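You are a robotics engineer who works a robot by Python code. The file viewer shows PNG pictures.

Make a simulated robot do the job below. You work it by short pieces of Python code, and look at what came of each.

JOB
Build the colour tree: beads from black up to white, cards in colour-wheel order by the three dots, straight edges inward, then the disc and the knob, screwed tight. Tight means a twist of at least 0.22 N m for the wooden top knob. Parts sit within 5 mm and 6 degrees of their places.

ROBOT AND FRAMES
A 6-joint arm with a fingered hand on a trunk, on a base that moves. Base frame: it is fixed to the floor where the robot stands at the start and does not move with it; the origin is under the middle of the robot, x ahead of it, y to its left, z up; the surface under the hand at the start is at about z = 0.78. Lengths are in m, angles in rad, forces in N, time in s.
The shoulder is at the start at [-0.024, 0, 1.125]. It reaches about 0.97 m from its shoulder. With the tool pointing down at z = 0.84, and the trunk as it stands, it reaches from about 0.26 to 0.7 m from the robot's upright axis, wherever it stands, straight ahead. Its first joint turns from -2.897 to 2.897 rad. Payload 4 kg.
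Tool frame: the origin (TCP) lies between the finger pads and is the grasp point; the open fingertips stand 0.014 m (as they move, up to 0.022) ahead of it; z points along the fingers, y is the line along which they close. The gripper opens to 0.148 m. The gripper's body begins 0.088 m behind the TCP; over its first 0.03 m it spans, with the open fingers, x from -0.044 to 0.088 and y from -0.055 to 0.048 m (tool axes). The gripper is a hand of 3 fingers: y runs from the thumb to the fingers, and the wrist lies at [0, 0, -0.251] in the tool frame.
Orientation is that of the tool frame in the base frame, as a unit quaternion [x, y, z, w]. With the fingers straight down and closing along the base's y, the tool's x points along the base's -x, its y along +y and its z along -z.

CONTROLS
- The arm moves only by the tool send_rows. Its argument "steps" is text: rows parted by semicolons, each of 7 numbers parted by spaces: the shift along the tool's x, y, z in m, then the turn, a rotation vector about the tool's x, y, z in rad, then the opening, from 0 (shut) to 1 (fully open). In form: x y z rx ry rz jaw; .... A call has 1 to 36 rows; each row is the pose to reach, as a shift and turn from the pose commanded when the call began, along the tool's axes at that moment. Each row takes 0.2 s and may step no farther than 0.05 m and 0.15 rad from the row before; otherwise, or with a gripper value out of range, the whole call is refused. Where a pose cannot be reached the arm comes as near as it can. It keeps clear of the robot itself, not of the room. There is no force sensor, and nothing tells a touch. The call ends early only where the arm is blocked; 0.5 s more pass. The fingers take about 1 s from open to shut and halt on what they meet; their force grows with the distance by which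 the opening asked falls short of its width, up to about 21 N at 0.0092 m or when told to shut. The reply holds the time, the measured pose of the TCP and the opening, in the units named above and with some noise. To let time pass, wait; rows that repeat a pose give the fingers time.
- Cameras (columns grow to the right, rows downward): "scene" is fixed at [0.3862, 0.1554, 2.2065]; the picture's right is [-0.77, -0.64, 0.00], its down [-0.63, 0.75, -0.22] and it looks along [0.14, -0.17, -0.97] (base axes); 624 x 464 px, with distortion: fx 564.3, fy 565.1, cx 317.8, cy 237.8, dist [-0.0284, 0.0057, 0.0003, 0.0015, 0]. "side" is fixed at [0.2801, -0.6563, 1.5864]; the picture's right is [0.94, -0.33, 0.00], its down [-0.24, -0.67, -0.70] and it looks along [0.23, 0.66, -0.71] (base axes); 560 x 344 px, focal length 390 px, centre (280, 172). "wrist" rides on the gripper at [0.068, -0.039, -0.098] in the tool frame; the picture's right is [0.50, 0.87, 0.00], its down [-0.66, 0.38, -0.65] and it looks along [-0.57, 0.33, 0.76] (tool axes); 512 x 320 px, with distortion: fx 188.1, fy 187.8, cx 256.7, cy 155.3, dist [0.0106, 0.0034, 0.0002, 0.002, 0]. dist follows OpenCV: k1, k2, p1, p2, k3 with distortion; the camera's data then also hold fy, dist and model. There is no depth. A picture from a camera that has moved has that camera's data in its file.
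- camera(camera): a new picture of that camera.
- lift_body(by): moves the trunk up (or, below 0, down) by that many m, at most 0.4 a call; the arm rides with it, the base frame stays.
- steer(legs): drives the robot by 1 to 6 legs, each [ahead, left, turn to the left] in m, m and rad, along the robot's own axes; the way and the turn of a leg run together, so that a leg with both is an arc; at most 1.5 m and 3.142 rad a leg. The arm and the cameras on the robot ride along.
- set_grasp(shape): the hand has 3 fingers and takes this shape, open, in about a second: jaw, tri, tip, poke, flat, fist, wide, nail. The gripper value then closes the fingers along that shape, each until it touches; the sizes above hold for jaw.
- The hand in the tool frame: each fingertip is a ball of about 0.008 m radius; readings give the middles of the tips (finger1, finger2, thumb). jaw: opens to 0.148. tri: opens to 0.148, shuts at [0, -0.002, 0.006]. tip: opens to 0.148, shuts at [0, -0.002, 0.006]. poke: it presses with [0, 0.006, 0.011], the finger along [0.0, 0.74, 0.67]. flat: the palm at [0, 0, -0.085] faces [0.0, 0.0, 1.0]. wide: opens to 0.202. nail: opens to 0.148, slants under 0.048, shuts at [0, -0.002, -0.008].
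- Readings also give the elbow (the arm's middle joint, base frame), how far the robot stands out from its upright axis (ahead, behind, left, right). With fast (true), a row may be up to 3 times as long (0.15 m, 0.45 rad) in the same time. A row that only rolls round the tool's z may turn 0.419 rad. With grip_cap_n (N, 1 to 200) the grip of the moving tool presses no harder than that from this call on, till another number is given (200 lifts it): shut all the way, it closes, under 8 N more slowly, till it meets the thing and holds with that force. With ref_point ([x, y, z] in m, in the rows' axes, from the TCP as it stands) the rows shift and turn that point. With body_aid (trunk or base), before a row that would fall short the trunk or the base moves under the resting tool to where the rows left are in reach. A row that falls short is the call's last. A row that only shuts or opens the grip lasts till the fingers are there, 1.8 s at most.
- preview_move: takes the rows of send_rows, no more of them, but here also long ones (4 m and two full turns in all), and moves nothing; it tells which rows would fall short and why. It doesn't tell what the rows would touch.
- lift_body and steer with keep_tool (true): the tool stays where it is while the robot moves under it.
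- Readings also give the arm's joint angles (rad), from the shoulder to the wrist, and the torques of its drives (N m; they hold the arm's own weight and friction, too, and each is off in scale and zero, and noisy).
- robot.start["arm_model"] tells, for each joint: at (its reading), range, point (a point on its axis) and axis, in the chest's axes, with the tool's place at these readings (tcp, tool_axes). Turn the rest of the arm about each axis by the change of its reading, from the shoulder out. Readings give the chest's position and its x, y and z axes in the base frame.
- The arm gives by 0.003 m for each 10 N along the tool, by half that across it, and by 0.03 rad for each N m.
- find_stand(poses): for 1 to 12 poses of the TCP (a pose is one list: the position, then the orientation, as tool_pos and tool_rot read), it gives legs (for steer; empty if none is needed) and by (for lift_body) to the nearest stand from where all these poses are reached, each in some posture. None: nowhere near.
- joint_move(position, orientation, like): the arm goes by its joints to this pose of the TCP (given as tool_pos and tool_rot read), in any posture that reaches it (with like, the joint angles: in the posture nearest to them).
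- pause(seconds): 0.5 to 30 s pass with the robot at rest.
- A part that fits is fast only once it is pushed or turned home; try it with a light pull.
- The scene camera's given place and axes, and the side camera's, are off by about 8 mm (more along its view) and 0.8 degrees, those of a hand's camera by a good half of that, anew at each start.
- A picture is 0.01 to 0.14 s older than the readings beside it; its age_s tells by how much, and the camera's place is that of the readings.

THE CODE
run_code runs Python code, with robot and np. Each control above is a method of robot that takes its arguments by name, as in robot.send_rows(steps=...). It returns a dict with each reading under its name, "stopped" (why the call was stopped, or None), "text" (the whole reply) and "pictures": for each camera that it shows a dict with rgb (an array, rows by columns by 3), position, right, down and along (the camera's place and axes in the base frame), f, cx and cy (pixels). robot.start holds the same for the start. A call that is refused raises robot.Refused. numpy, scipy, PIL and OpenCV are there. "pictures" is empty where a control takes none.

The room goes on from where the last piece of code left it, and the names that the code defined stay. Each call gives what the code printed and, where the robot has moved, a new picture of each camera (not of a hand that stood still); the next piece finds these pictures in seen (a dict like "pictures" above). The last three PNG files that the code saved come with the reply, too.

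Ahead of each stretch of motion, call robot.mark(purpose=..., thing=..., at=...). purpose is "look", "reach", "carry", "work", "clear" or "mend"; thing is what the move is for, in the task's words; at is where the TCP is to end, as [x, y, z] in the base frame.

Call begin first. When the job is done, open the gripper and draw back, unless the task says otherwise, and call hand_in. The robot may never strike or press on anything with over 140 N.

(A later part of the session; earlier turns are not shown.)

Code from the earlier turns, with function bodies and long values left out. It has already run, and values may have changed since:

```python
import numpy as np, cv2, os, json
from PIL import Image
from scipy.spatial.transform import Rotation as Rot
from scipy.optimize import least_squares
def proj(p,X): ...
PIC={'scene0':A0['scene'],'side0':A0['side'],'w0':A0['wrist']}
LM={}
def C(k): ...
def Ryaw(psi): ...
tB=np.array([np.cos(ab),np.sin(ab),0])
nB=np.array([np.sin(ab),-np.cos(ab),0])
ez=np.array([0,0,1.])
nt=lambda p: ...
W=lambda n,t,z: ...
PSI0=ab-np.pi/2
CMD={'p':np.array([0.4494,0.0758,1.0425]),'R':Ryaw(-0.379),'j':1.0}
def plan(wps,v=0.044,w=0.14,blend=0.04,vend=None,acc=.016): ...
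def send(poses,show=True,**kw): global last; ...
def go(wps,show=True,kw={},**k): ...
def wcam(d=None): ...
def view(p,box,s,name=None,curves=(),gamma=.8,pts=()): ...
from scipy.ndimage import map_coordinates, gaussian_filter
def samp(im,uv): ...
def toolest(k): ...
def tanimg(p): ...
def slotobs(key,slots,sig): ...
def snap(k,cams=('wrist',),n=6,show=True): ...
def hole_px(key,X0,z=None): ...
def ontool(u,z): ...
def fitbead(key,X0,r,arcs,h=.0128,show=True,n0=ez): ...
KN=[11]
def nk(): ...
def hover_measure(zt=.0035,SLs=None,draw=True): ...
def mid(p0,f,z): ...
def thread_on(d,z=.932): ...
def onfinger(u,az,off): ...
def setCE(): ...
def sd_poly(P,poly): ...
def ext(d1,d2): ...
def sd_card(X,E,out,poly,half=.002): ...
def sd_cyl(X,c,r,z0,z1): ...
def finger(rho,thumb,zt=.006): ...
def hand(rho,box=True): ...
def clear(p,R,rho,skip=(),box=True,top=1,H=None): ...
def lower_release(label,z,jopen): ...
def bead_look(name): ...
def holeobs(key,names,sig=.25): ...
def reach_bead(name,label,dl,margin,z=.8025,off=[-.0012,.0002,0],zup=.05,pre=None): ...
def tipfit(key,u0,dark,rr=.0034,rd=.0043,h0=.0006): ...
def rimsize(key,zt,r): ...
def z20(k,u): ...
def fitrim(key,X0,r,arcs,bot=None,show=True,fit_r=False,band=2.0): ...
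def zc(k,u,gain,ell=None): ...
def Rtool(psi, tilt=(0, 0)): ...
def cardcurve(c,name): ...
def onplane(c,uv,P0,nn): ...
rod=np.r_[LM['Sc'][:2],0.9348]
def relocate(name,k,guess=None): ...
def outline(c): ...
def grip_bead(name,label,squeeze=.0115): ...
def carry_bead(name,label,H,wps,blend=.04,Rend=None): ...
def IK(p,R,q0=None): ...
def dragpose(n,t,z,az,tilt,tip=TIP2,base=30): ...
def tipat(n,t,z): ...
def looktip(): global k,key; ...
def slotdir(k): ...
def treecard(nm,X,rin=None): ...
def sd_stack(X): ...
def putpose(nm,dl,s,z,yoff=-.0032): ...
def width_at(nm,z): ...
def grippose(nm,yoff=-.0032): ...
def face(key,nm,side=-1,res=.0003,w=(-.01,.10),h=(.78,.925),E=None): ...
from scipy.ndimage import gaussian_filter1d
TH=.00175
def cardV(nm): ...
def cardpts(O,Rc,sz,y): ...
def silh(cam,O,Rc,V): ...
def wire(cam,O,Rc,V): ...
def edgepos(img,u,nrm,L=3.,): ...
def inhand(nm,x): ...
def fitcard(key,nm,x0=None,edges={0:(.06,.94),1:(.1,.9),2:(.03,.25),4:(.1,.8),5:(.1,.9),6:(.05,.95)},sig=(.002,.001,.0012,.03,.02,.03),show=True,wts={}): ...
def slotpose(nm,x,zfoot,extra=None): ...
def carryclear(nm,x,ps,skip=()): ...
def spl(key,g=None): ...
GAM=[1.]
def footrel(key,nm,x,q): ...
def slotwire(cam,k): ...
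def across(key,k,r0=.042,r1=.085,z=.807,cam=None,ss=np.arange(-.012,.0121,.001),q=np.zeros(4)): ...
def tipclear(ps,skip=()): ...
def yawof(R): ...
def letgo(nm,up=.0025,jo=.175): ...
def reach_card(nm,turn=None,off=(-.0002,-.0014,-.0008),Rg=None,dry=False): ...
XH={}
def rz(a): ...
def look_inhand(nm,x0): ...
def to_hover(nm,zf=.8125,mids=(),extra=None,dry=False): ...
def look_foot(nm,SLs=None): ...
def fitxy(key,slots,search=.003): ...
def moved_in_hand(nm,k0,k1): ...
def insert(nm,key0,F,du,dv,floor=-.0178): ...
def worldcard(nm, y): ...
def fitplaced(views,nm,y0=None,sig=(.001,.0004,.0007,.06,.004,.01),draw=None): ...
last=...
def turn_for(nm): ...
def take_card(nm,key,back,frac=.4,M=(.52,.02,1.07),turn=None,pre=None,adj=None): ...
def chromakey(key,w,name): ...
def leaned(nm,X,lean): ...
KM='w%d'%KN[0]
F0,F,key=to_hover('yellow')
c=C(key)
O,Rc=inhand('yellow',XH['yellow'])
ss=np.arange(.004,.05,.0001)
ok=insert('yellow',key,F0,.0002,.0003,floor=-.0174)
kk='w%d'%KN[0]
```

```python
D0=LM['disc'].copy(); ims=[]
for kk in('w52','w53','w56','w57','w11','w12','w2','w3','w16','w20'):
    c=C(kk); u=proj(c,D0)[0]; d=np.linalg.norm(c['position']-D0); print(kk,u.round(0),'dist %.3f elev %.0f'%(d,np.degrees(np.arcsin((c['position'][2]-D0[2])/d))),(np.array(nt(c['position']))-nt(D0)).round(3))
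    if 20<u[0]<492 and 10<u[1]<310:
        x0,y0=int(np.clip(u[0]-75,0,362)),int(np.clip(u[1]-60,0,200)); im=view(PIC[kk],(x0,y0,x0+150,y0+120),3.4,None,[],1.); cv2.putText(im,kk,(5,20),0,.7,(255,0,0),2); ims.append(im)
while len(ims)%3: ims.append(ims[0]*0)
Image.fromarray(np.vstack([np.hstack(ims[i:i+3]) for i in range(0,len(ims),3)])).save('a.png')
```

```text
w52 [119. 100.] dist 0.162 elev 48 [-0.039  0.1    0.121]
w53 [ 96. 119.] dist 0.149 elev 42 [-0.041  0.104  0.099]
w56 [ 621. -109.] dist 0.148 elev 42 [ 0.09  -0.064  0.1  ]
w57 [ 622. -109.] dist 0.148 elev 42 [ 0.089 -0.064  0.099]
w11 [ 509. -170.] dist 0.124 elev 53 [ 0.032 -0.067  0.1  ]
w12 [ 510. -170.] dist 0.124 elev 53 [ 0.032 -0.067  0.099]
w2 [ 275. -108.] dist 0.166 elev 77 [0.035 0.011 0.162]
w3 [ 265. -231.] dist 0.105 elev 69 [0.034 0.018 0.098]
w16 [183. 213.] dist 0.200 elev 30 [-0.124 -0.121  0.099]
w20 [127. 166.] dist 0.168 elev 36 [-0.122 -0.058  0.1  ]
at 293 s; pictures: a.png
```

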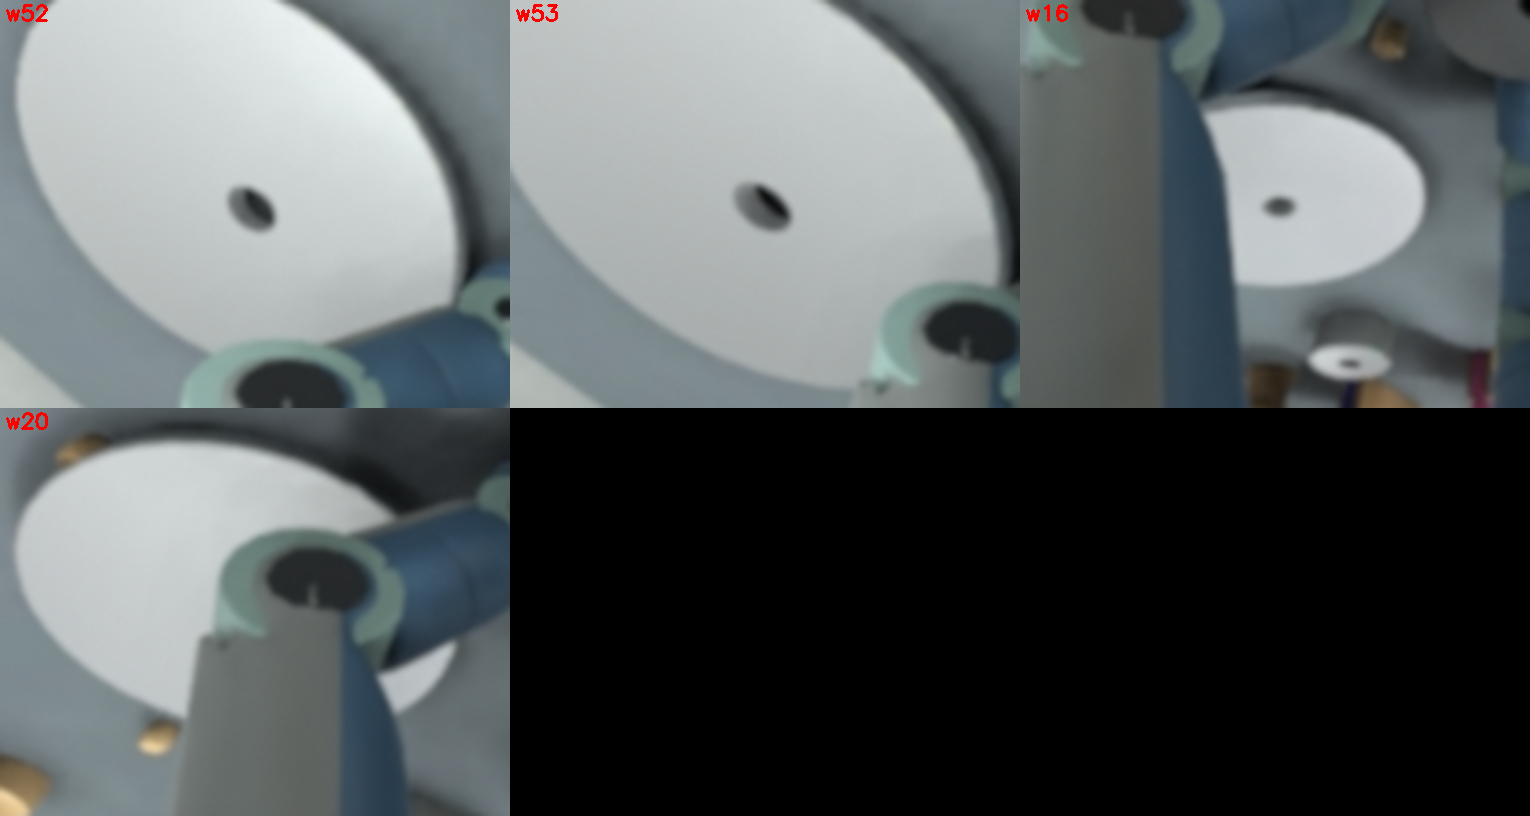

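```python
def discpts(y,th,r=None,dz=0):
    Rd=Rot.from_rotvec(y[3]*nB+y[4]*tB).as_matrix()@np.c_[nB,tB,ez]; r=y[5] if r is None else r
    return y[:3]+np.c_[r*np.cos(th),r*np.sin(th),np.full(len(th),dz)]@Rd.T
GAM[0]=1.
keysD=['w52','w53','w16','w20','w15','w19','w74','w84','w89','w94','w100','w105']
y=np.r_[D0,0,-.1,.041]; th=np.linspace(0,2*np.pi,90,endpoint=False)
for it in range(5):
    S=[]
    for kk in keysD:
        c=C(kk); img=spl(kk); U=proj(c,discpts(y,th)); U2=proj(c,discpts(y,th+.01)); cen=proj(c,y[:3])[0]; f=PIC[kk]['f32'].mean(2)
        for t_,u,u2 in zip(th,U,U2):
            if not(6<u[0]<505 and 6<u[1]<313): continue
            t=(u2-u)/np.linalg.norm(u2-u); nr=np.array([t[1],-t[0]]); nr*=np.sign(nr@(u-cen))
            e,g=edgepos(img,u,nr,4 if it<2 else 2); ui=u+(e-2.5)*nr; uo=u+(e+2.5)*nr; pi=PIC[kk]['f32'][int(round(ui[1])),int(round(ui[0]))]
            if g>12 and pi.min()>140 and np.ptp(pi)<14 and f[int(round(uo[1])),int(round(uo[0]))]<pi.mean()-25: S.append((kk,t_,u+e*nr,nr))
    CC={kk:C(kk) for kk in keysD}; G={kk:[s for s in S if s[0]==kk] for kk in keysD}
    def res(z):
        out=[]
        for i,kk in enumerate(keysD):
            if not G[kk]: continue
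            c=dict(CC[kk]); c['position']=c['position']+z[6+3*i:9+3*i]; out.append(((proj(c,discpts(z[:6],np.array([s[1] for s in G[kk]])))-np.array([s[2] for s in G[kk]]))*np.array([s[3] for s in G[kk]])).sum(1)/.5)
        return np.r_[np.concatenate(out),z[6:]/.0007]
    r=least_squares(res,np.r_[y,np.zeros(3*len(keysD))],loss='soft_l1',x_scale=.001); y=r.x[:6]
YD=y.copy(); print('centre',y[:3].round(4),np.round(nt(y[:3]),4),'tilt about n,t deg',np.degrees(y[3:5]).round(2),'R',y[5].round(4),{k:len(v) for k,v in G.items()})
for a in range(0,360,30): print(a,discpts(y,np.radians([a]))[0,2].round(4),end='; ')
ims=[]
for kk in('w53','w20','w16'):
    i=keysD.index(kk); c=dict(CC[kk]); c['position']=c['position']+r.x[6+3*i:9+3*i]; u=proj(c,D0)[0]; x0,y0=int(np.clip(u[0]-85,0,342)),int(np.clip(u[1]-85,0,170)); t2=np.linspace(0,2*np.pi,100)
    ims.append(view(PIC[kk],(x0,y0,x0+170,y0+150),5,None,[proj(c,discpts(y,t2)),(proj(c,discpts(y,t2,dz=-.004)),(0,255,255)),proj(c,discpts(y,t2,.0042)),(proj(c,discpts(y,t2,.0042,-.004)),(0,255,255))],.55))
Image.fromarray(np.hstack(ims[:2])).save('a.png')
```

```text
centre [ 0.5586 -0.0285  0.7978] [0.5235 0.1972 0.7978] tilt about n,t deg [-0.3  -9.47] R 0.04 {'w52': 67, 'w53': 73, 'w16': 56, 'w20': 58, 'w15': 66, 'w19': 60, 'w74': 86, 'w84': 90, 'w89': 90, 'w94': 90, 'w100': 90, 'w105': 90}
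0 0.8043; 30 0.8034; 60 0.8009; 90 0.7976; 120 0.7943; 150 0.792; 180 0.7912; 210 0.7922; 240 0.7947; 270 0.798; 300 0.8012; 330 0.8036;
at 293 s; pictures: a.png
```

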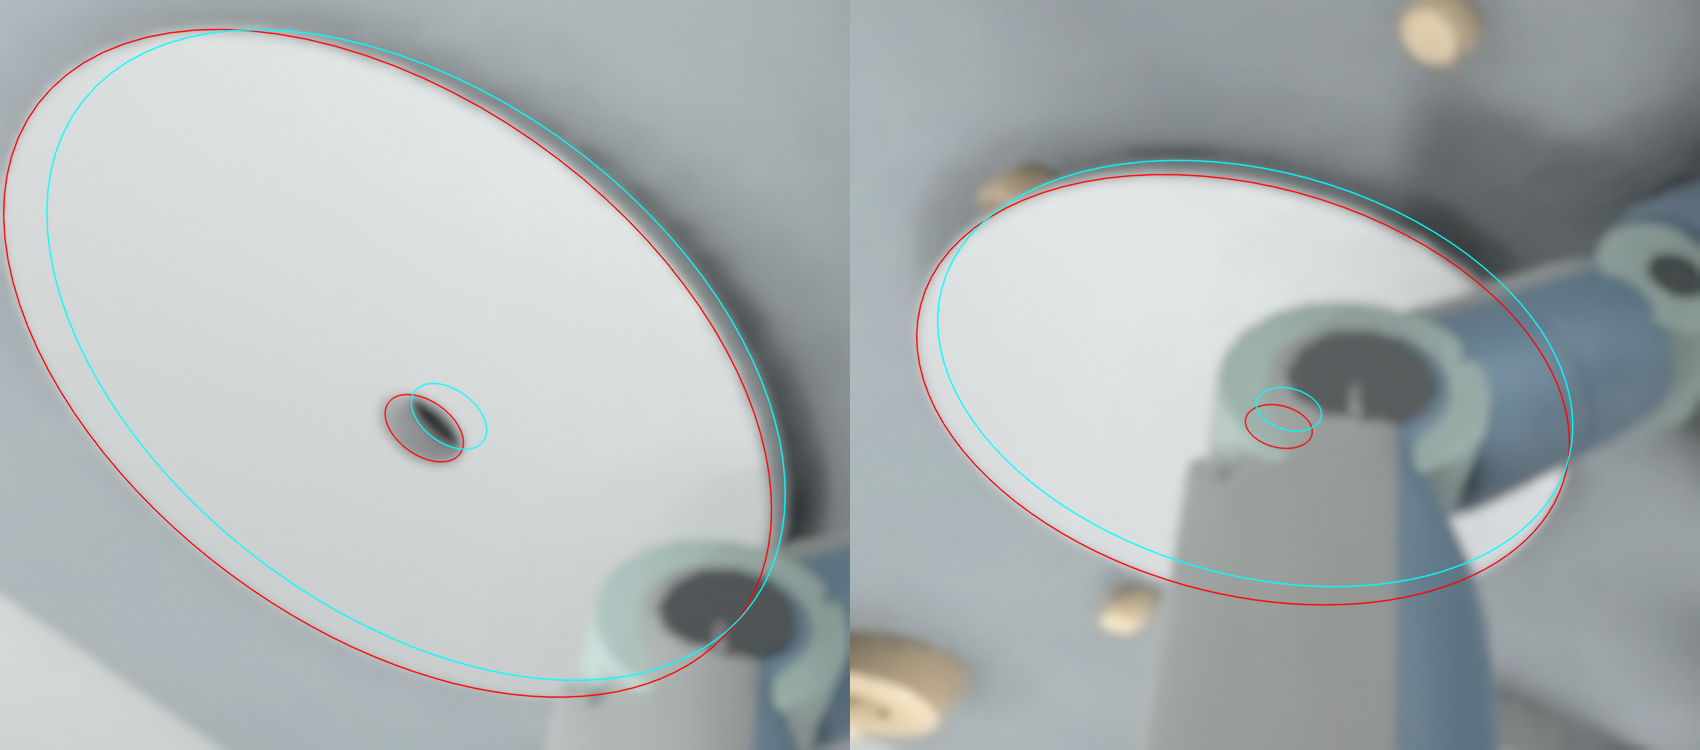

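```python
letgo('yellow',up=0,jo=.115)
RD=Rot.from_rotvec(-np.radians(5.8)*tB).as_matrix()@Ryaw(PSI0+np.radians(-30))
def tipsat(p,R,rho): return p+np.array([[rho*np.cos(a),rho*np.sin(a),.006] for a in np.radians([30,150,-90])])@R.T
gD=np.r_[YD[:2]-.0003*nB[:2],.7991]-.006*RD[:,2]
print([np.r_[np.array(nt(x_))-nt(YD[:3]),x_[2]].round(4) for x_ in tipsat(gD,RD,.048)])
p0=CMD['p'].copy(); R0=CMD['R']; a=p0+.0017*R0[:,1]+[0,0,.012]; b=np.r_[a[:2],.975]
robot.mark(purpose='reach',thing='disc',at=list(gD))
wps=[(a,R0,None,.02),(b,R0,None),(np.r_[.42,-.12,.975],Ryaw(PSI0+np.radians(-65)),.42),(gD+[0,0,.075],RD,.635),(gD+[0,0,.02],RD,.635,.025)]
ps=plan(wps,blend=[.004,.025,.06,.04]); print(len(ps),tipclear(ps[2:],['disc']))
send(ps)
k=nk(); snap(k,('wrist','side','scene')); KD0='w%d'%k; t2=np.linspace(0,2*np.pi,100)
view(PIC[KD0],(110,40,410,260),4,'a.png',[proj(C(KD0),discpts(YD,t2))],.8);
view(PIC['side%d'%k],(150,205,280,335),7,'b.png',[],.7);
```

```text
[array([-0.0242,  0.0416, -0.0011,  0.7967]), array([0.0475, 0.    , 0.0062, 0.804 ]), array([-0.0242, -0.0416, -0.0011,  0.7967])]
15 [(19.4, 'board', 12), (25.6, 'stack', 2), (26.0, 'peg2', 12), (27.1, 'peg3', 12)]
t=297.7 rows=15 cmd [ 0.5578 -0.0281  0.8251] read-cmd [-0.6  1.2  1.9] rot [-4.  1. -1.]
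   grip 0.0929 tips [[0.0474, 0.0269, 0.0064], [-0.0467, 0.0273, 0.0062], [-0.0001, -0.0546, 0.0056]] tq [1.03, -18.8, 0.68, -4.65, 0.11, -0.28, -0.02] q [0.15, 0.656, 0.0, 1.864, 0.079, 0.389, -1.234] trunk [-0.275, 0.042]
fused-cmd [-1.1  0.3  1. ] [-2.   0.2 -0.5]
at 298 s; pictures: scene, wrist, side, a.png, b.png
```

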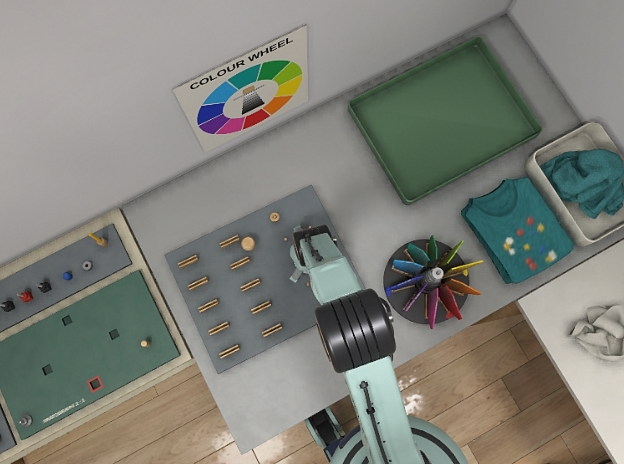

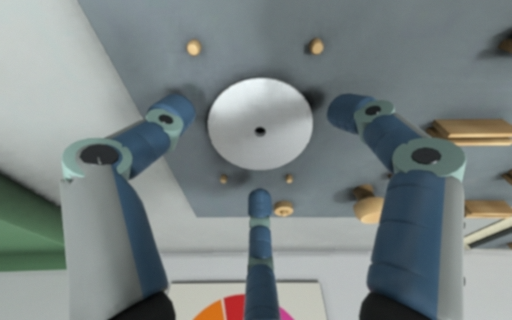

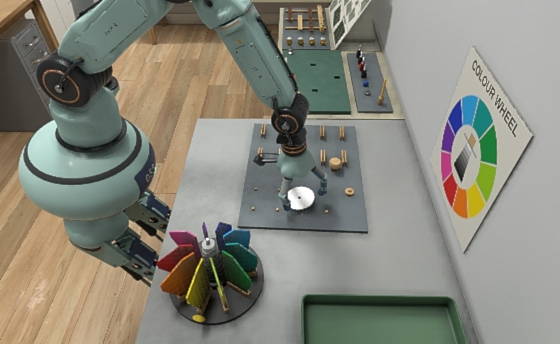

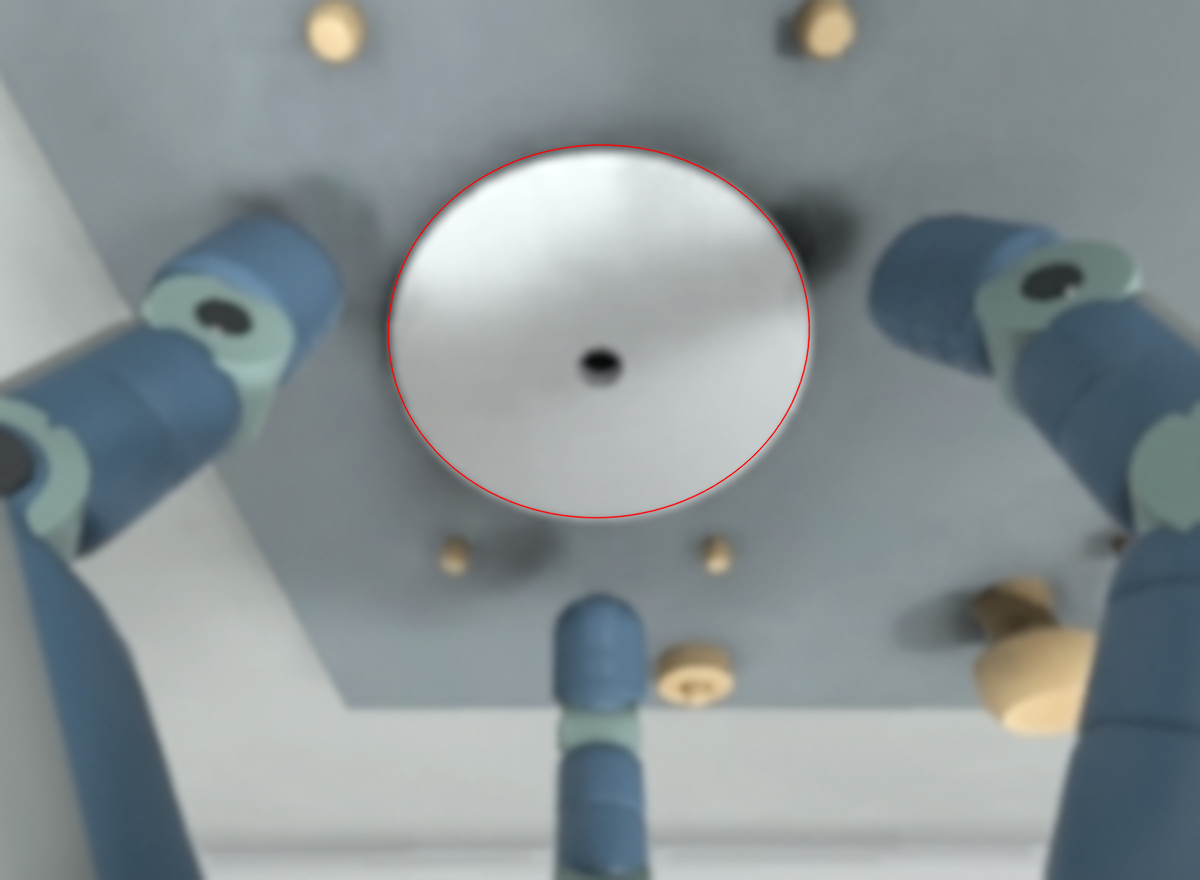

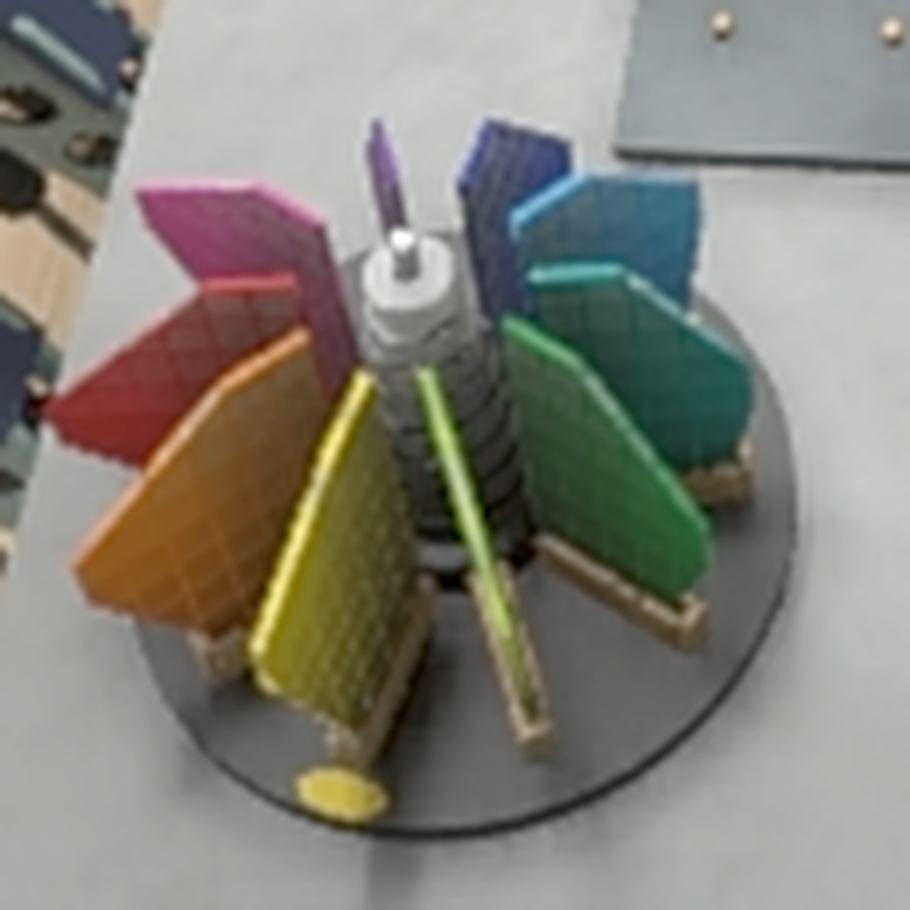

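```python
g=gD+[.0013,-.0004,-.0006]; T0=np.array(last['joint torques'])
go([(g,RD,None,.009)])
k=nk(); snap(k,('wrist',)); key='w%d'%k; p,R=toolest(key); print('dT',np.array(last['joint torques'])-T0)
print([np.r_[np.array(nt(x_))[:2]-nt(YD[:3])[:2],x_[2]].round(4) for x_ in p+np.array(last['fingertips'])@R.T])
view(PIC[key],(130,60,390,240),4,'a.png',[proj(C(key),discpts(YD,t2))],.8);
```

```text
t=298.6 rows=3 cmd [ 0.5591 -0.0285  0.8045] read-cmd [-0.9 -0.1  2.1] rot [ 3. -0. -0.]
   grip 0.0928 tips [[0.0466, 0.0275, 0.0049], [-0.0467, 0.0273, 0.0062], [-0.0001, -0.0546, 0.0056]] tq [-0.17, -17.02, 0.58, -3.55, 0.06, -0.16, -0.03] q [0.152, 0.705, 0.0, 1.845, 0.094, 0.363, -1.25] trunk [-0.275, 0.042]
fused-cmd [-1.5 -0.6  1.4] [ 2.2  0.3 -1.1]
dT [-1.2   1.78 -0.1   1.1  -0.05  0.12 -0.01]
[array([-0.0267,  0.0462,  0.7984]), array([ 0.0537, -0.0007,  0.8051]), array([-0.0273, -0.0483,  0.7975])]
at 299 s; pictures: scene, wrist, side, a.png
```

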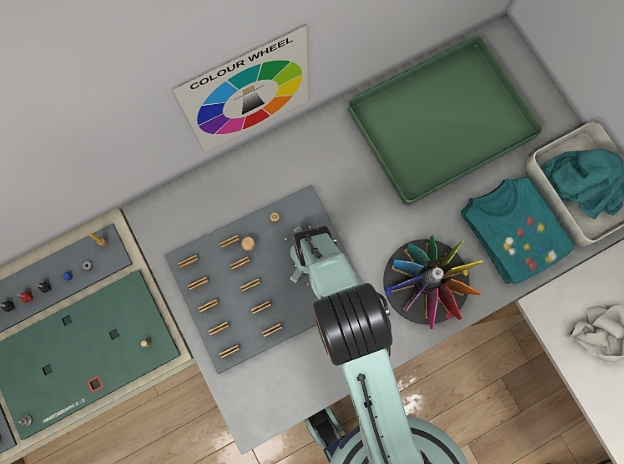

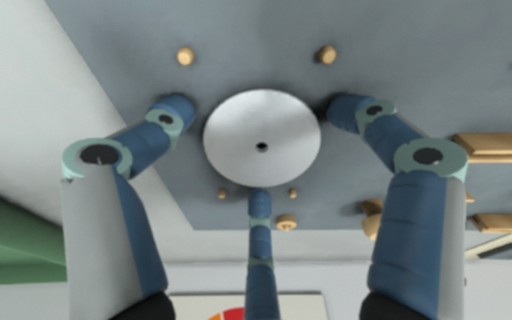

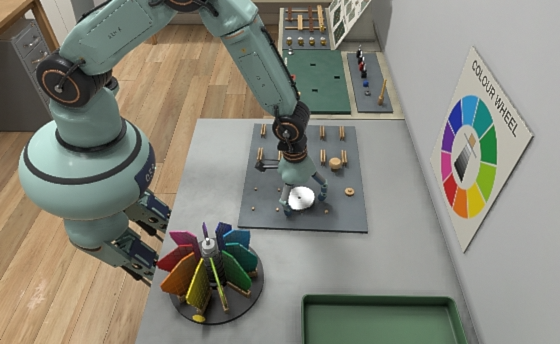

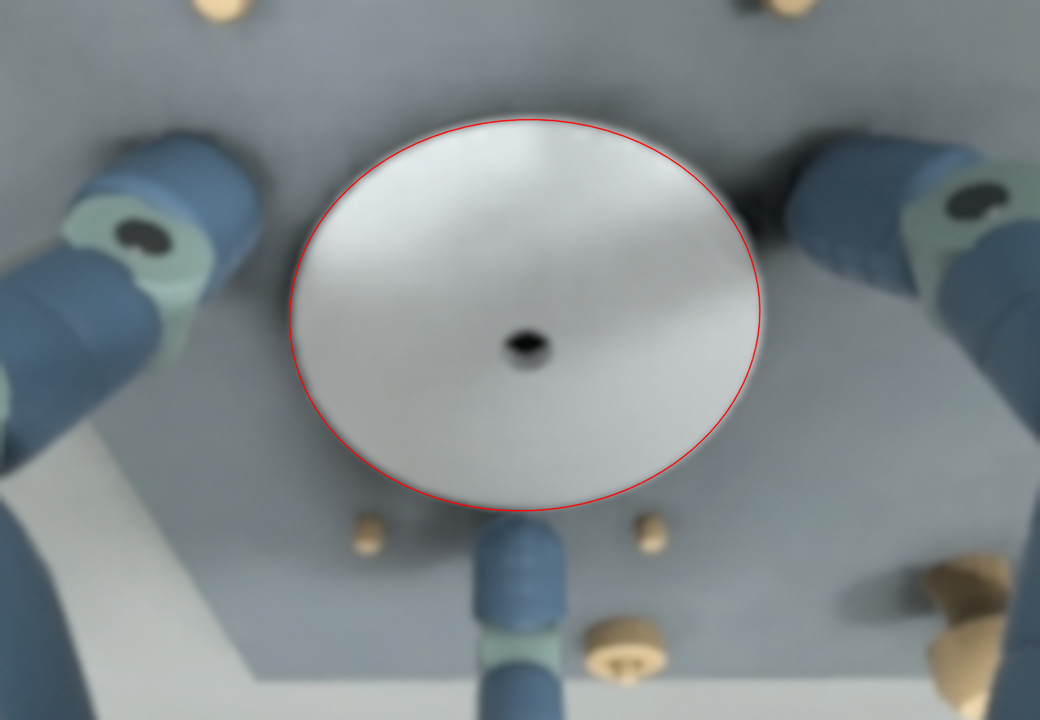

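```python
send([(CMD['p'],CMD['R'],.069/.148)],grip_cap_n=9)
def fitdisc(key,y0,show=True,sig=(.004,.004,.004,.15,.15,.0001),name='a.png'):
    """disc pose in the tool frame: centre of top face, tilt about tool x,y"""
    m=wcam(); img=spl(key,1.); f=PIC[key]['f32']; th=np.linspace(0,2*np.pi,120,endpoint=False); y=y0.copy(); sig=np.array(sig)
    def pts(y,th,r=None,dz=0):
        r=y[5] if r is None else r; return y[:3]+np.c_[r*np.cos(th),r*np.sin(th),np.full(len(th),dz)]@Rot.from_rotvec([y[3],y[4],0]).as_matrix().T
    for it in range(5):
        S=[]; cen=proj(m,y[:3])[0]
        for t_,u,u2 in zip(th,proj(m,pts(y,th)),proj(m,pts(y,th+.01))):
            t=(u2-u)/np.linalg.norm(u2-u); nr=np.array([t[1],-t[0]]); nr*=np.sign(nr@(u-cen))
            e,g=edgepos(img,u,nr,5 if it<2 else 2); ui=u+(e-2.5)*nr; pi=f[int(round(ui[1])),int(round(ui[0]))]
            if g>8 and pi.min()>110 and np.ptp(pi)<16: S.append((t_,u+e*nr,nr))
        T_=np.array([s[0] for s in S]);U=np.array([s[1] for s in S]);N=np.array([s[2] for s in S])
        res=lambda y:((proj(m,pts(y,T_))-U)*N).sum(1)
        y=least_squares(lambda y:np.r_[res(y)/.5,(y-y0)/sig],y,loss='soft_l1',x_scale=sig).x
    hs=[round(float(pts(y,np.radians([a]))[0,2]*1e3),1) for a in(30,150,-90)]
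    if show:
        print(key,'disc in tool',(y[:3]*1e3).round(2),'tilt',np.degrees(y[3:5]).round(2),'R %.2f'%(y[5]*1e3),'top edge z at F1,F2,T',hs,'rms %.2f n %d'%(res(y).std(),len(S)))
        t2=np.linspace(0,2*np.pi,100); view(PIC[key],(150,70,370,220),5,name,[proj(m,pts(y,t2)),proj(m,pts(y,t2,.0043))],.8)
    return y
def disc_guess(key,Y):
    p,R=toolest(key); n=R.T@(Rot.from_rotvec(Y[3]*nB+Y[4]*tB).as_matrix()@-ez); return np.r_[R.T@(Y[:3]-p),-n[1],n[0],.0402]
yd0=fitdisc(key,disc_guess(key,YD))
k=nk(); snap(k,('wrist',)); KD1='w%d'%k; yd1=fitdisc(KD1,yd0)
```

```text
t=299.3 rows=1 cmd [ 0.5591 -0.0285  0.8045] read-cmd [-0.6 -0.4  1.6] rot [ 3.  2. -0.]
   grip 0.0747 tips [[0.0412, 0.0234, 0.0051], [-0.0377, 0.021, 0.0061], [-0.0007, -0.044, 0.0054]] tq [1.46, -17.2, 0.59, -4.32, -0.35, -0.55, 0.04] q [0.152, 0.705, 0.0, 1.845, 0.098, 0.365, -1.253] trunk [-0.275, 0.042]
w115 disc in tool [0.55 1.43 8.9 ] tilt [-1.56 -3.11] R 40.20 top edge z at F1,F2,T [10.2, 6.5, 10.0] rms 0.13 n 120
fused-cmd [-1.3 -0.2  1. ] [ 4.4  1.5 -1.3]
w116 disc in tool [1.64 1.99 8.77] tilt [-1.29 -2.83] R 40.20 top edge z at F1,F2,T [10.0, 6.6, 9.7] rms 0.26 n 115
at 299 s; pictures: scene, wrist, side, a.png
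```

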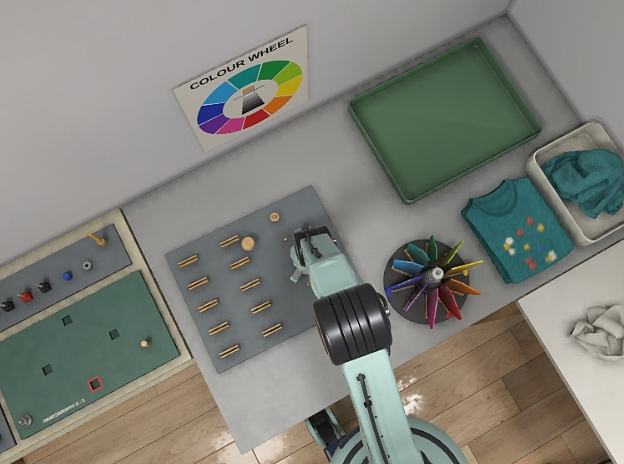

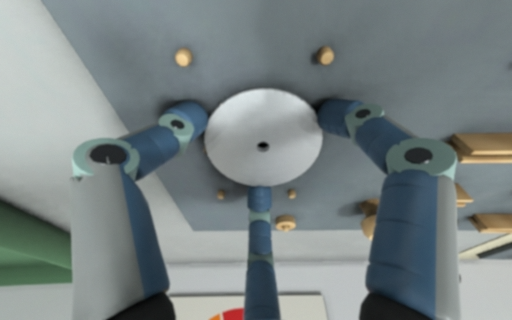

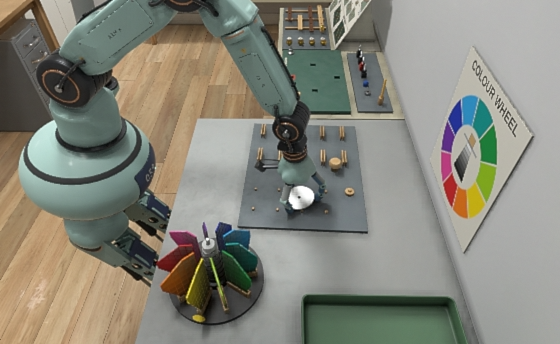

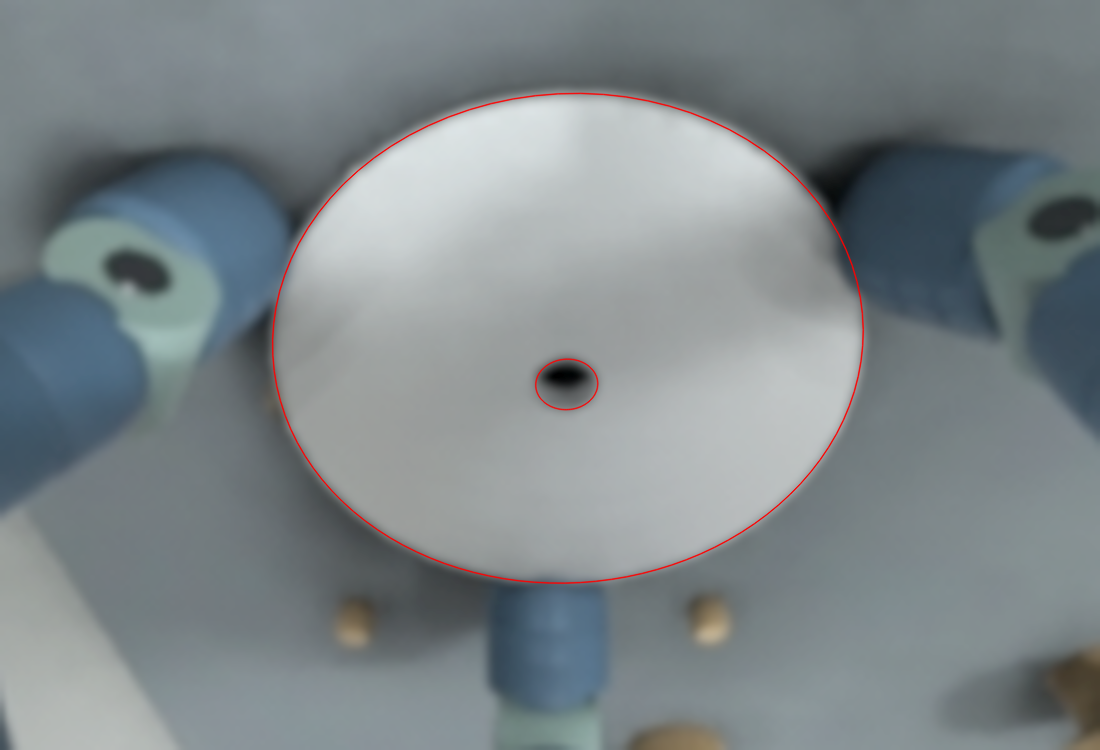

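```python
robot.mark(purpose='carry',thing='disc',at=[rod[0],rod[1],.931])
p0=CMD['p'].copy()
send([(p0+[0,0,.004],CMD['R'],CMD['j']),(p0+[0,0,.011],CMD['R'],CMD['j']),(p0+[0,0,.017],CMD['R'],CMD['j'])])
k=nk(); snap(k,('wrist','side')); KD2='w%d'%k; yd2=fitdisc(KD2,yd1)
p,R=toolest(KD2); print('disc centre z',(p+R@yd2[:3]).round(4))
```

```text
t=300.4 rows=3 cmd [ 0.5591 -0.0285  0.8215] read-cmd [-0.2 -2.4  1. ] rot [-1. -3. -2.]
   grip 0.0659 tips [[0.0336, 0.0208, 0.0059], [-0.0344, 0.0199, 0.0047], [-0.0005, -0.0405, 0.0062]] tq [0.46, -18.26, 0.72, -4.53, -0.04, -0.26, 0.06] q [0.152, 0.668, 0.0, 1.852, 0.08, 0.391, -1.237] trunk [-0.275, 0.042]
fused-cmd [-1.  -2.2  0.4] [-0.9  0.2 -1.3]
w117 disc in tool [ 2.95 -5.51 26.73] tilt [ 2.07 -3.07] R 40.20 top edge z at F1,F2,T [29.3, 25.6, 25.3] rms 0.30 n 74
disc centre z [ 0.5545 -0.0327  0.7947]
at 300 s; pictures: scene, wrist, side, a.png
```

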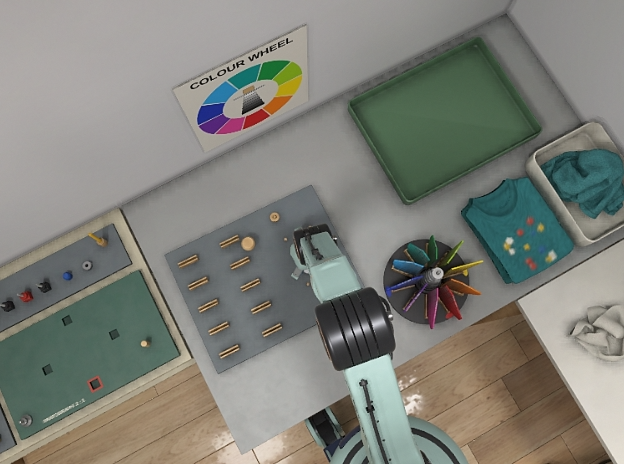

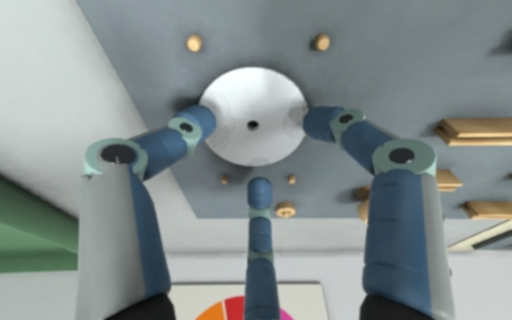

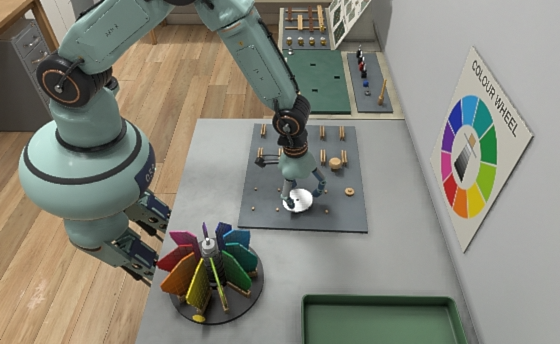

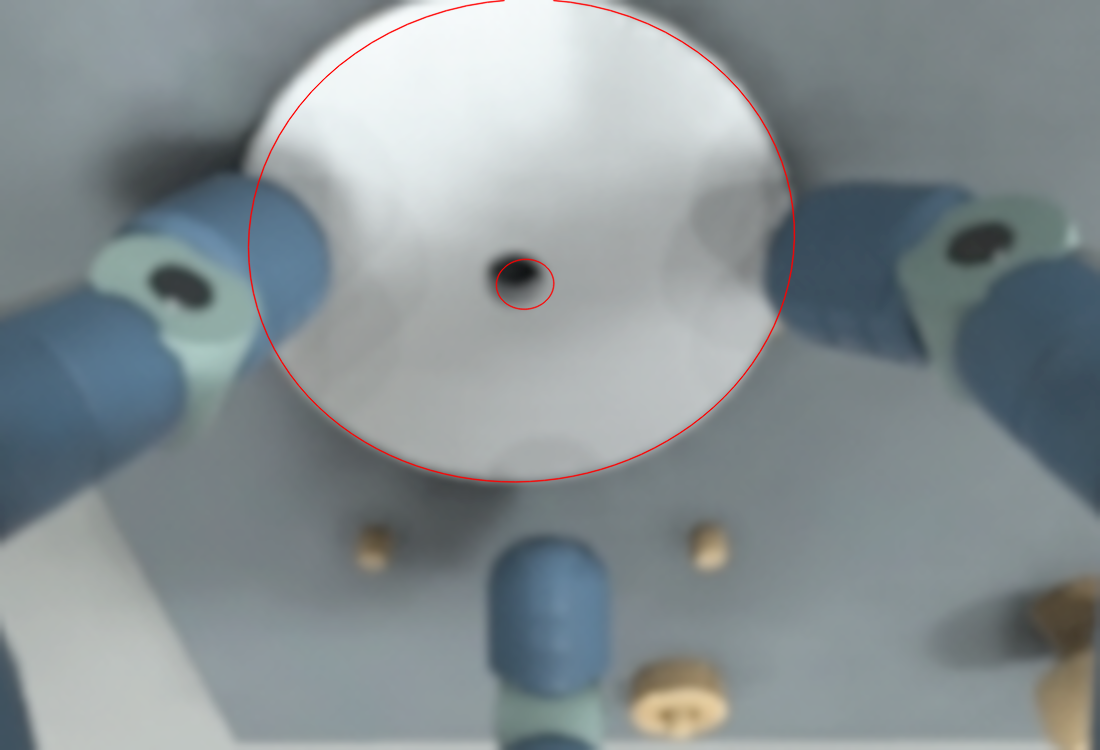

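```python
y0=yd2.copy(); y0[:2]+=[.001,-.001]; y0[2]-=.001
yd2=fitdisc(KD2,y0); yd2=fitdisc(KD2,yd2)
def disc_world(key,y):
    p,R=toolest(key); c=p+R@y[:3]; n=-R@Rot.from_rotvec([y[3],y[4],0]).as_matrix()[:,2]; Y=np.r_[c,-np.arcsin(n@tB),np.arcsin(n@nB),y[5]]
    print('disc centre nt',np.round(nt(c),4),'tilt about n,t',np.degrees(Y[3:5]).round(1),'high side azimuth (n,t) %.0f'%np.degrees(np.arctan2(-n@tB,-n@nB)),'top z min/max',discpts(Y,t2)[:,2].min().round(4),discpts(Y,t2)[:,2].max().round(4)); return Y
disc_world('w115',yd0); YD2=disc_world(KD2,yd2)
view(PIC[KD2],(130,20,390,240),5,'a.png',[proj(C(KD2),discpts(YD2,t2))],.8);
for nm_,P in [('peg',(.4675,.1607)),('peg',(.4675,.2303)),('peg',(.5955,.1607)),('peg',(.5955,.2303))]:
    ob=[]
    for kk in (KD0,'w115',KD2,'w74','w84','w89','w94','w100','w105','w110'):
        c=C(kk); u=proj(c,W(P[0],P[1],.7945))[0]
        if 5<u[0]<505 and 5<u[1]<315: ob.append(kk)
    print(P,ob)
```

```text
w117 disc in tool [ 3.89 -7.68 25.22] tilt [-0.79 -2.01] R 40.20 top edge z at F1,F2,T [26.2, 23.7, 25.8] rms 0.23 n 96
w117 disc in tool [ 3.89 -7.68 25.22] tilt [-0.8  -2.03] R 40.20 top edge z at F1,F2,T [26.2, 23.7, 25.8] rms 0.23 n 96
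disc centre nt [0.5239 0.1977 0.797 ] tilt about n,t [-0.1 -9.2] high side azimuth (n,t) -1 top z min/max 0.7906 0.8034
disc centre nt [0.5193 0.1903 0.7961] tilt about n,t [-0.4 -8. ] high side azimuth (n,t) -3 top z min/max 0.7905 0.8016
(0.4675, 0.1607) ['w114', 'w115', 'w117', 'w74', 'w84', 'w89', 'w94', 'w100', 'w105', 'w110']
(0.4675, 0.2303) ['w114', 'w115', 'w117', 'w74', 'w84', 'w89', 'w94', 'w100', 'w105', 'w110']
(0.5955, 0.1607) ['w114', 'w115', 'w117', 'w74', 'w84', 'w89', 'w94', 'w100', 'w105', 'w110']
(0.5955, 0.2303) ['w114', 'w115', 'w117', 'w74', 'w89', 'w100', 'w105', 'w110']
at 300 s; pictures: a.png
```

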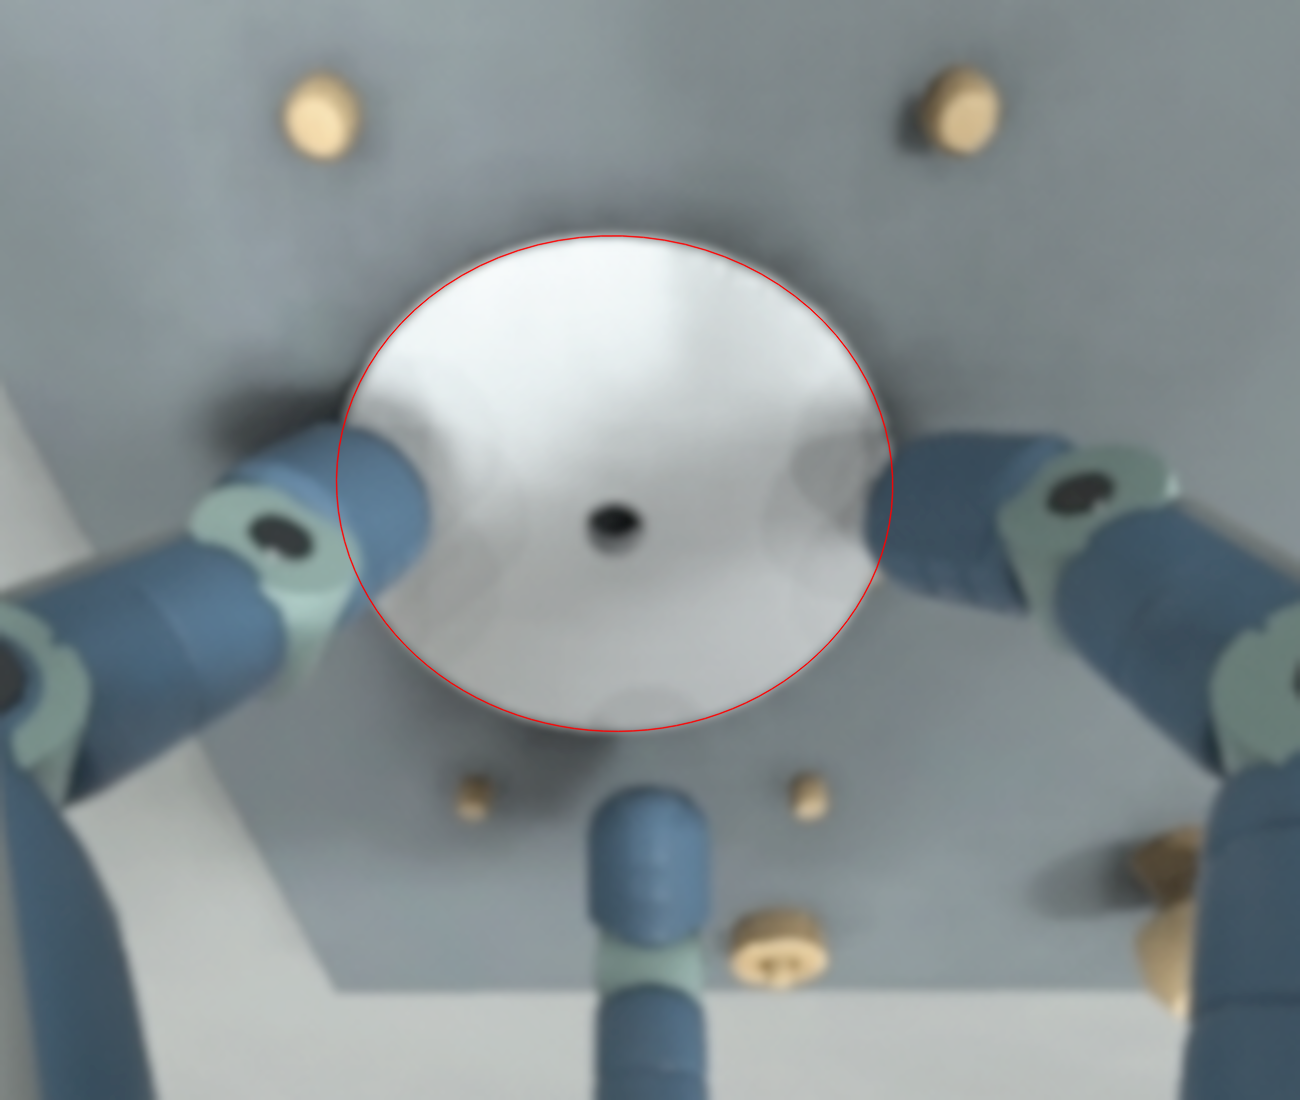

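```python
gP=W(.5502,.1955,0); gP[2]=.8; gP=gP-np.r_[(.006*RD[:,2])[:2],0]; gP[2]+=.7963-tipsat(gP,RD,.054)[0,2]
print([np.r_[nt(x_)[:2],x_[2]].round(4) for x_ in tipsat(gP,RD,.054)],[np.r_[nt(x_)[:2],x_[2]].round(4) for x_ in tipsat(gP,RD,.065)])
g=gP+[.0011,.0005,0]
robot.mark(purpose='mend',thing='disc',at=list(g))
up=g.copy(); up[2]=CMD['p'][2]+.003
send([((CMD['p']+up)/2+[0,0,.001],RD,.77),(up,RD,.77)],show=False)
print(last['grip_width'],last['fingertips'])
if last['grip_width']>.108:
    T0=np.array(last['joint torques']); go([(g,RD,None,.008)])
    k=nk(); snap(k,('wrist',)); key='w%d'%k; p,R=toolest(key); print('dT',np.array(last['joint torques'])-T0)
    yd3=fitdisc(key,disc_guess(key,YD2)); YD3=disc_world(key,yd3)
    print([np.r_[np.array(nt(x_))[:2]-nt(YD3[:3])[:2],x_[2]].round(4) for x_ in p+np.array(last['fingertips'])@R.T])
    view(PIC[key],(120,20,400,240),4,'a.png',[proj(C(key),discpts(YD3,t2))],.8);
```

```text
[array([0.5233, 0.2423, 0.7963]), array([0.6039, 0.1955, 0.8045]), array([0.5233, 0.1487, 0.7963])] [array([0.5179, 0.2518, 0.7957]), array([0.6149, 0.1955, 0.8056]), array([0.5179, 0.1392, 0.7957])]
0.1108 [[0.0564, 0.0318, 0.0061], [-0.056, 0.0314, 0.0067], [-0.0007, -0.0652, 0.0067]]
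t=302.2 rows=3 cmd [ 0.583 -0.04   0.805] read-cmd [-0.7  0.   2.3] rot [ 1.  1. -0.]
   grip 0.1136 tips [[0.0569, 0.0327, 0.0059], [-0.0558, 0.0332, 0.0055], [-0.0007, -0.0652, 0.0067]] tq [0.77, -18.01, 0.63, -4.59, 0.05, -0.22, 0.02] q [0.145, 0.744, 0.0, 1.742, 0.073, 0.426, -1.222] trunk [-0.275, 0.042]
fused-cmd [-0.4 -0.6  1.5] [ 0.5  1.3 -0.8]
dT [ 0.08  1.69  0.06  0.18 -0.06  0.05  0.05]
w118 disc in tool [ 24.72 -20.6    6.99] tilt [-0.71 -1.77] R 40.20 top edge z at F1,F2,T [7.8, 5.7, 7.5] rms 0.14 n 120
disc centre nt [0.5194 0.1902 0.7964] tilt about n,t [-0.3 -7.6] high side azimuth (n,t) -2 top z min/max 0.791 0.8017
[array([-0.0013,  0.0622,  0.7973]), array([0.096 , 0.0063, 0.8075]), array([-0.0004, -0.0513,  0.7966])]
at 302 s; pictures: scene, wrist, side, a.png
```

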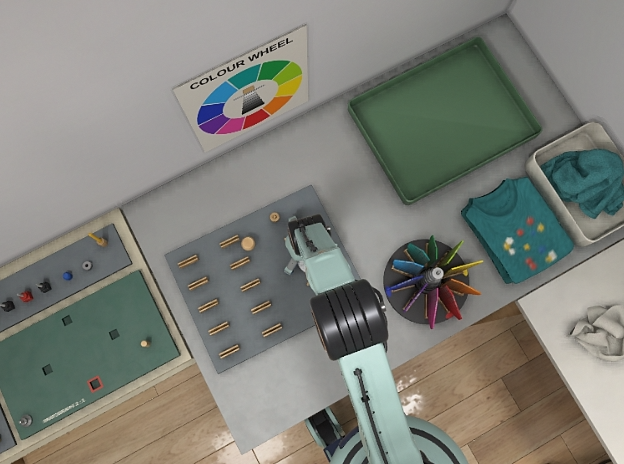

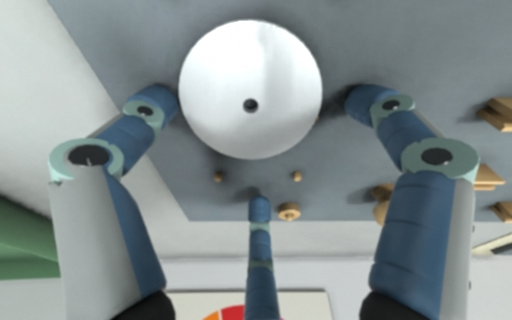

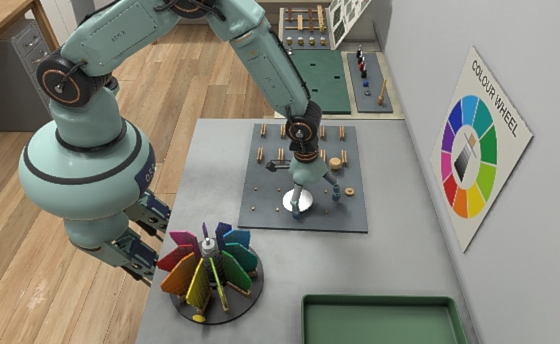

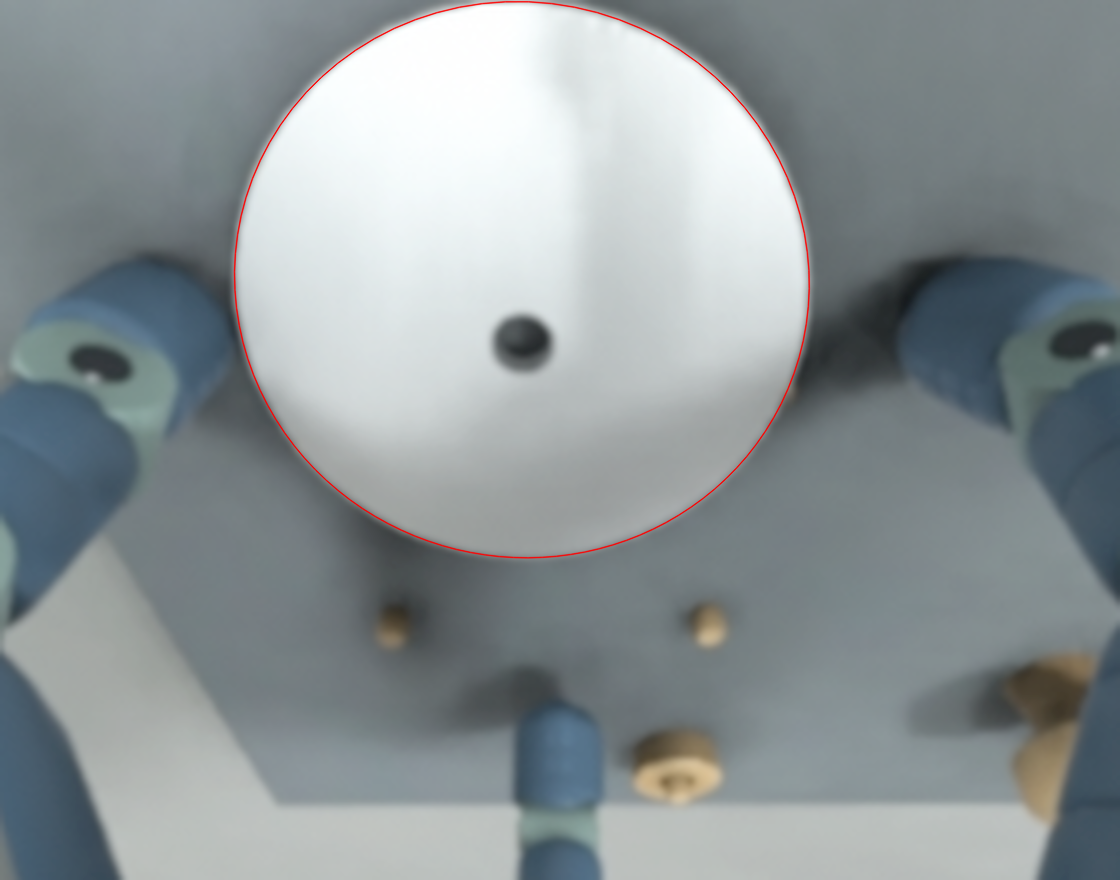

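```python
send([(CMD['p'],CMD['R'],.080/.148)],grip_cap_n=9)
k=nk(); snap(k,('wrist',)); KD4='w%d'%k; p,R=toolest(KD4)
y0=yd3.copy(); y0[:2]=.028*np.array([.866,-.5]); yd4=fitdisc(KD4,y0); YD4=disc_world(KD4,yd4)
print([(x_-yd4[:3]).round(4)@np.array([[-.866,.5,0],[.5,.866,0],[0,0,1]]) for x_ in np.array(last['fingertips'])])
view(PIC[KD4],(120,10,400,230),4,'a.png',[proj(C(KD4),discpts(YD4,t2))],.8);
```

```text
t=303.3 rows=1 cmd [ 0.583 -0.04   0.805] read-cmd [ 0.3 -1.9  1.2] rot [ 2.  2. -0.]
   grip 0.0801 tips [[0.0398, 0.0247, 0.0045], [-0.0334, 0.0187, 0.0044], [-0.0001, -0.0515, 0.0059]] tq [1.25, -19.6, 0.7, -4.83, 0.06, -0.54, 0.01] q [0.145, 0.745, 0.0, 1.74, 0.075, 0.428, -1.225] trunk [-0.275, 0.042]
fused-cmd [ 0.  -1.1  0.7] [ 1.8  1.6 -0.3]
w119 disc in tool [ 27.09 -16.93   6.19] tilt [-0.89 -2.11] R 40.20 top edge z at F1,F2,T [7.2, 4.6, 6.8] rms 0.23 n 111
disc centre nt [0.5197 0.1943 0.7964] tilt about n,t [-0.2 -7.9] high side azimuth (n,t) -2 top z min/max 0.7908 0.8019
[array([ 0.0098,  0.0424, -0.0017]), array([ 0.0702,  0.0006, -0.0018]), array([ 0.0063, -0.0436, -0.0003])]
at 303 s; pictures: scene, wrist, side, a.png
```

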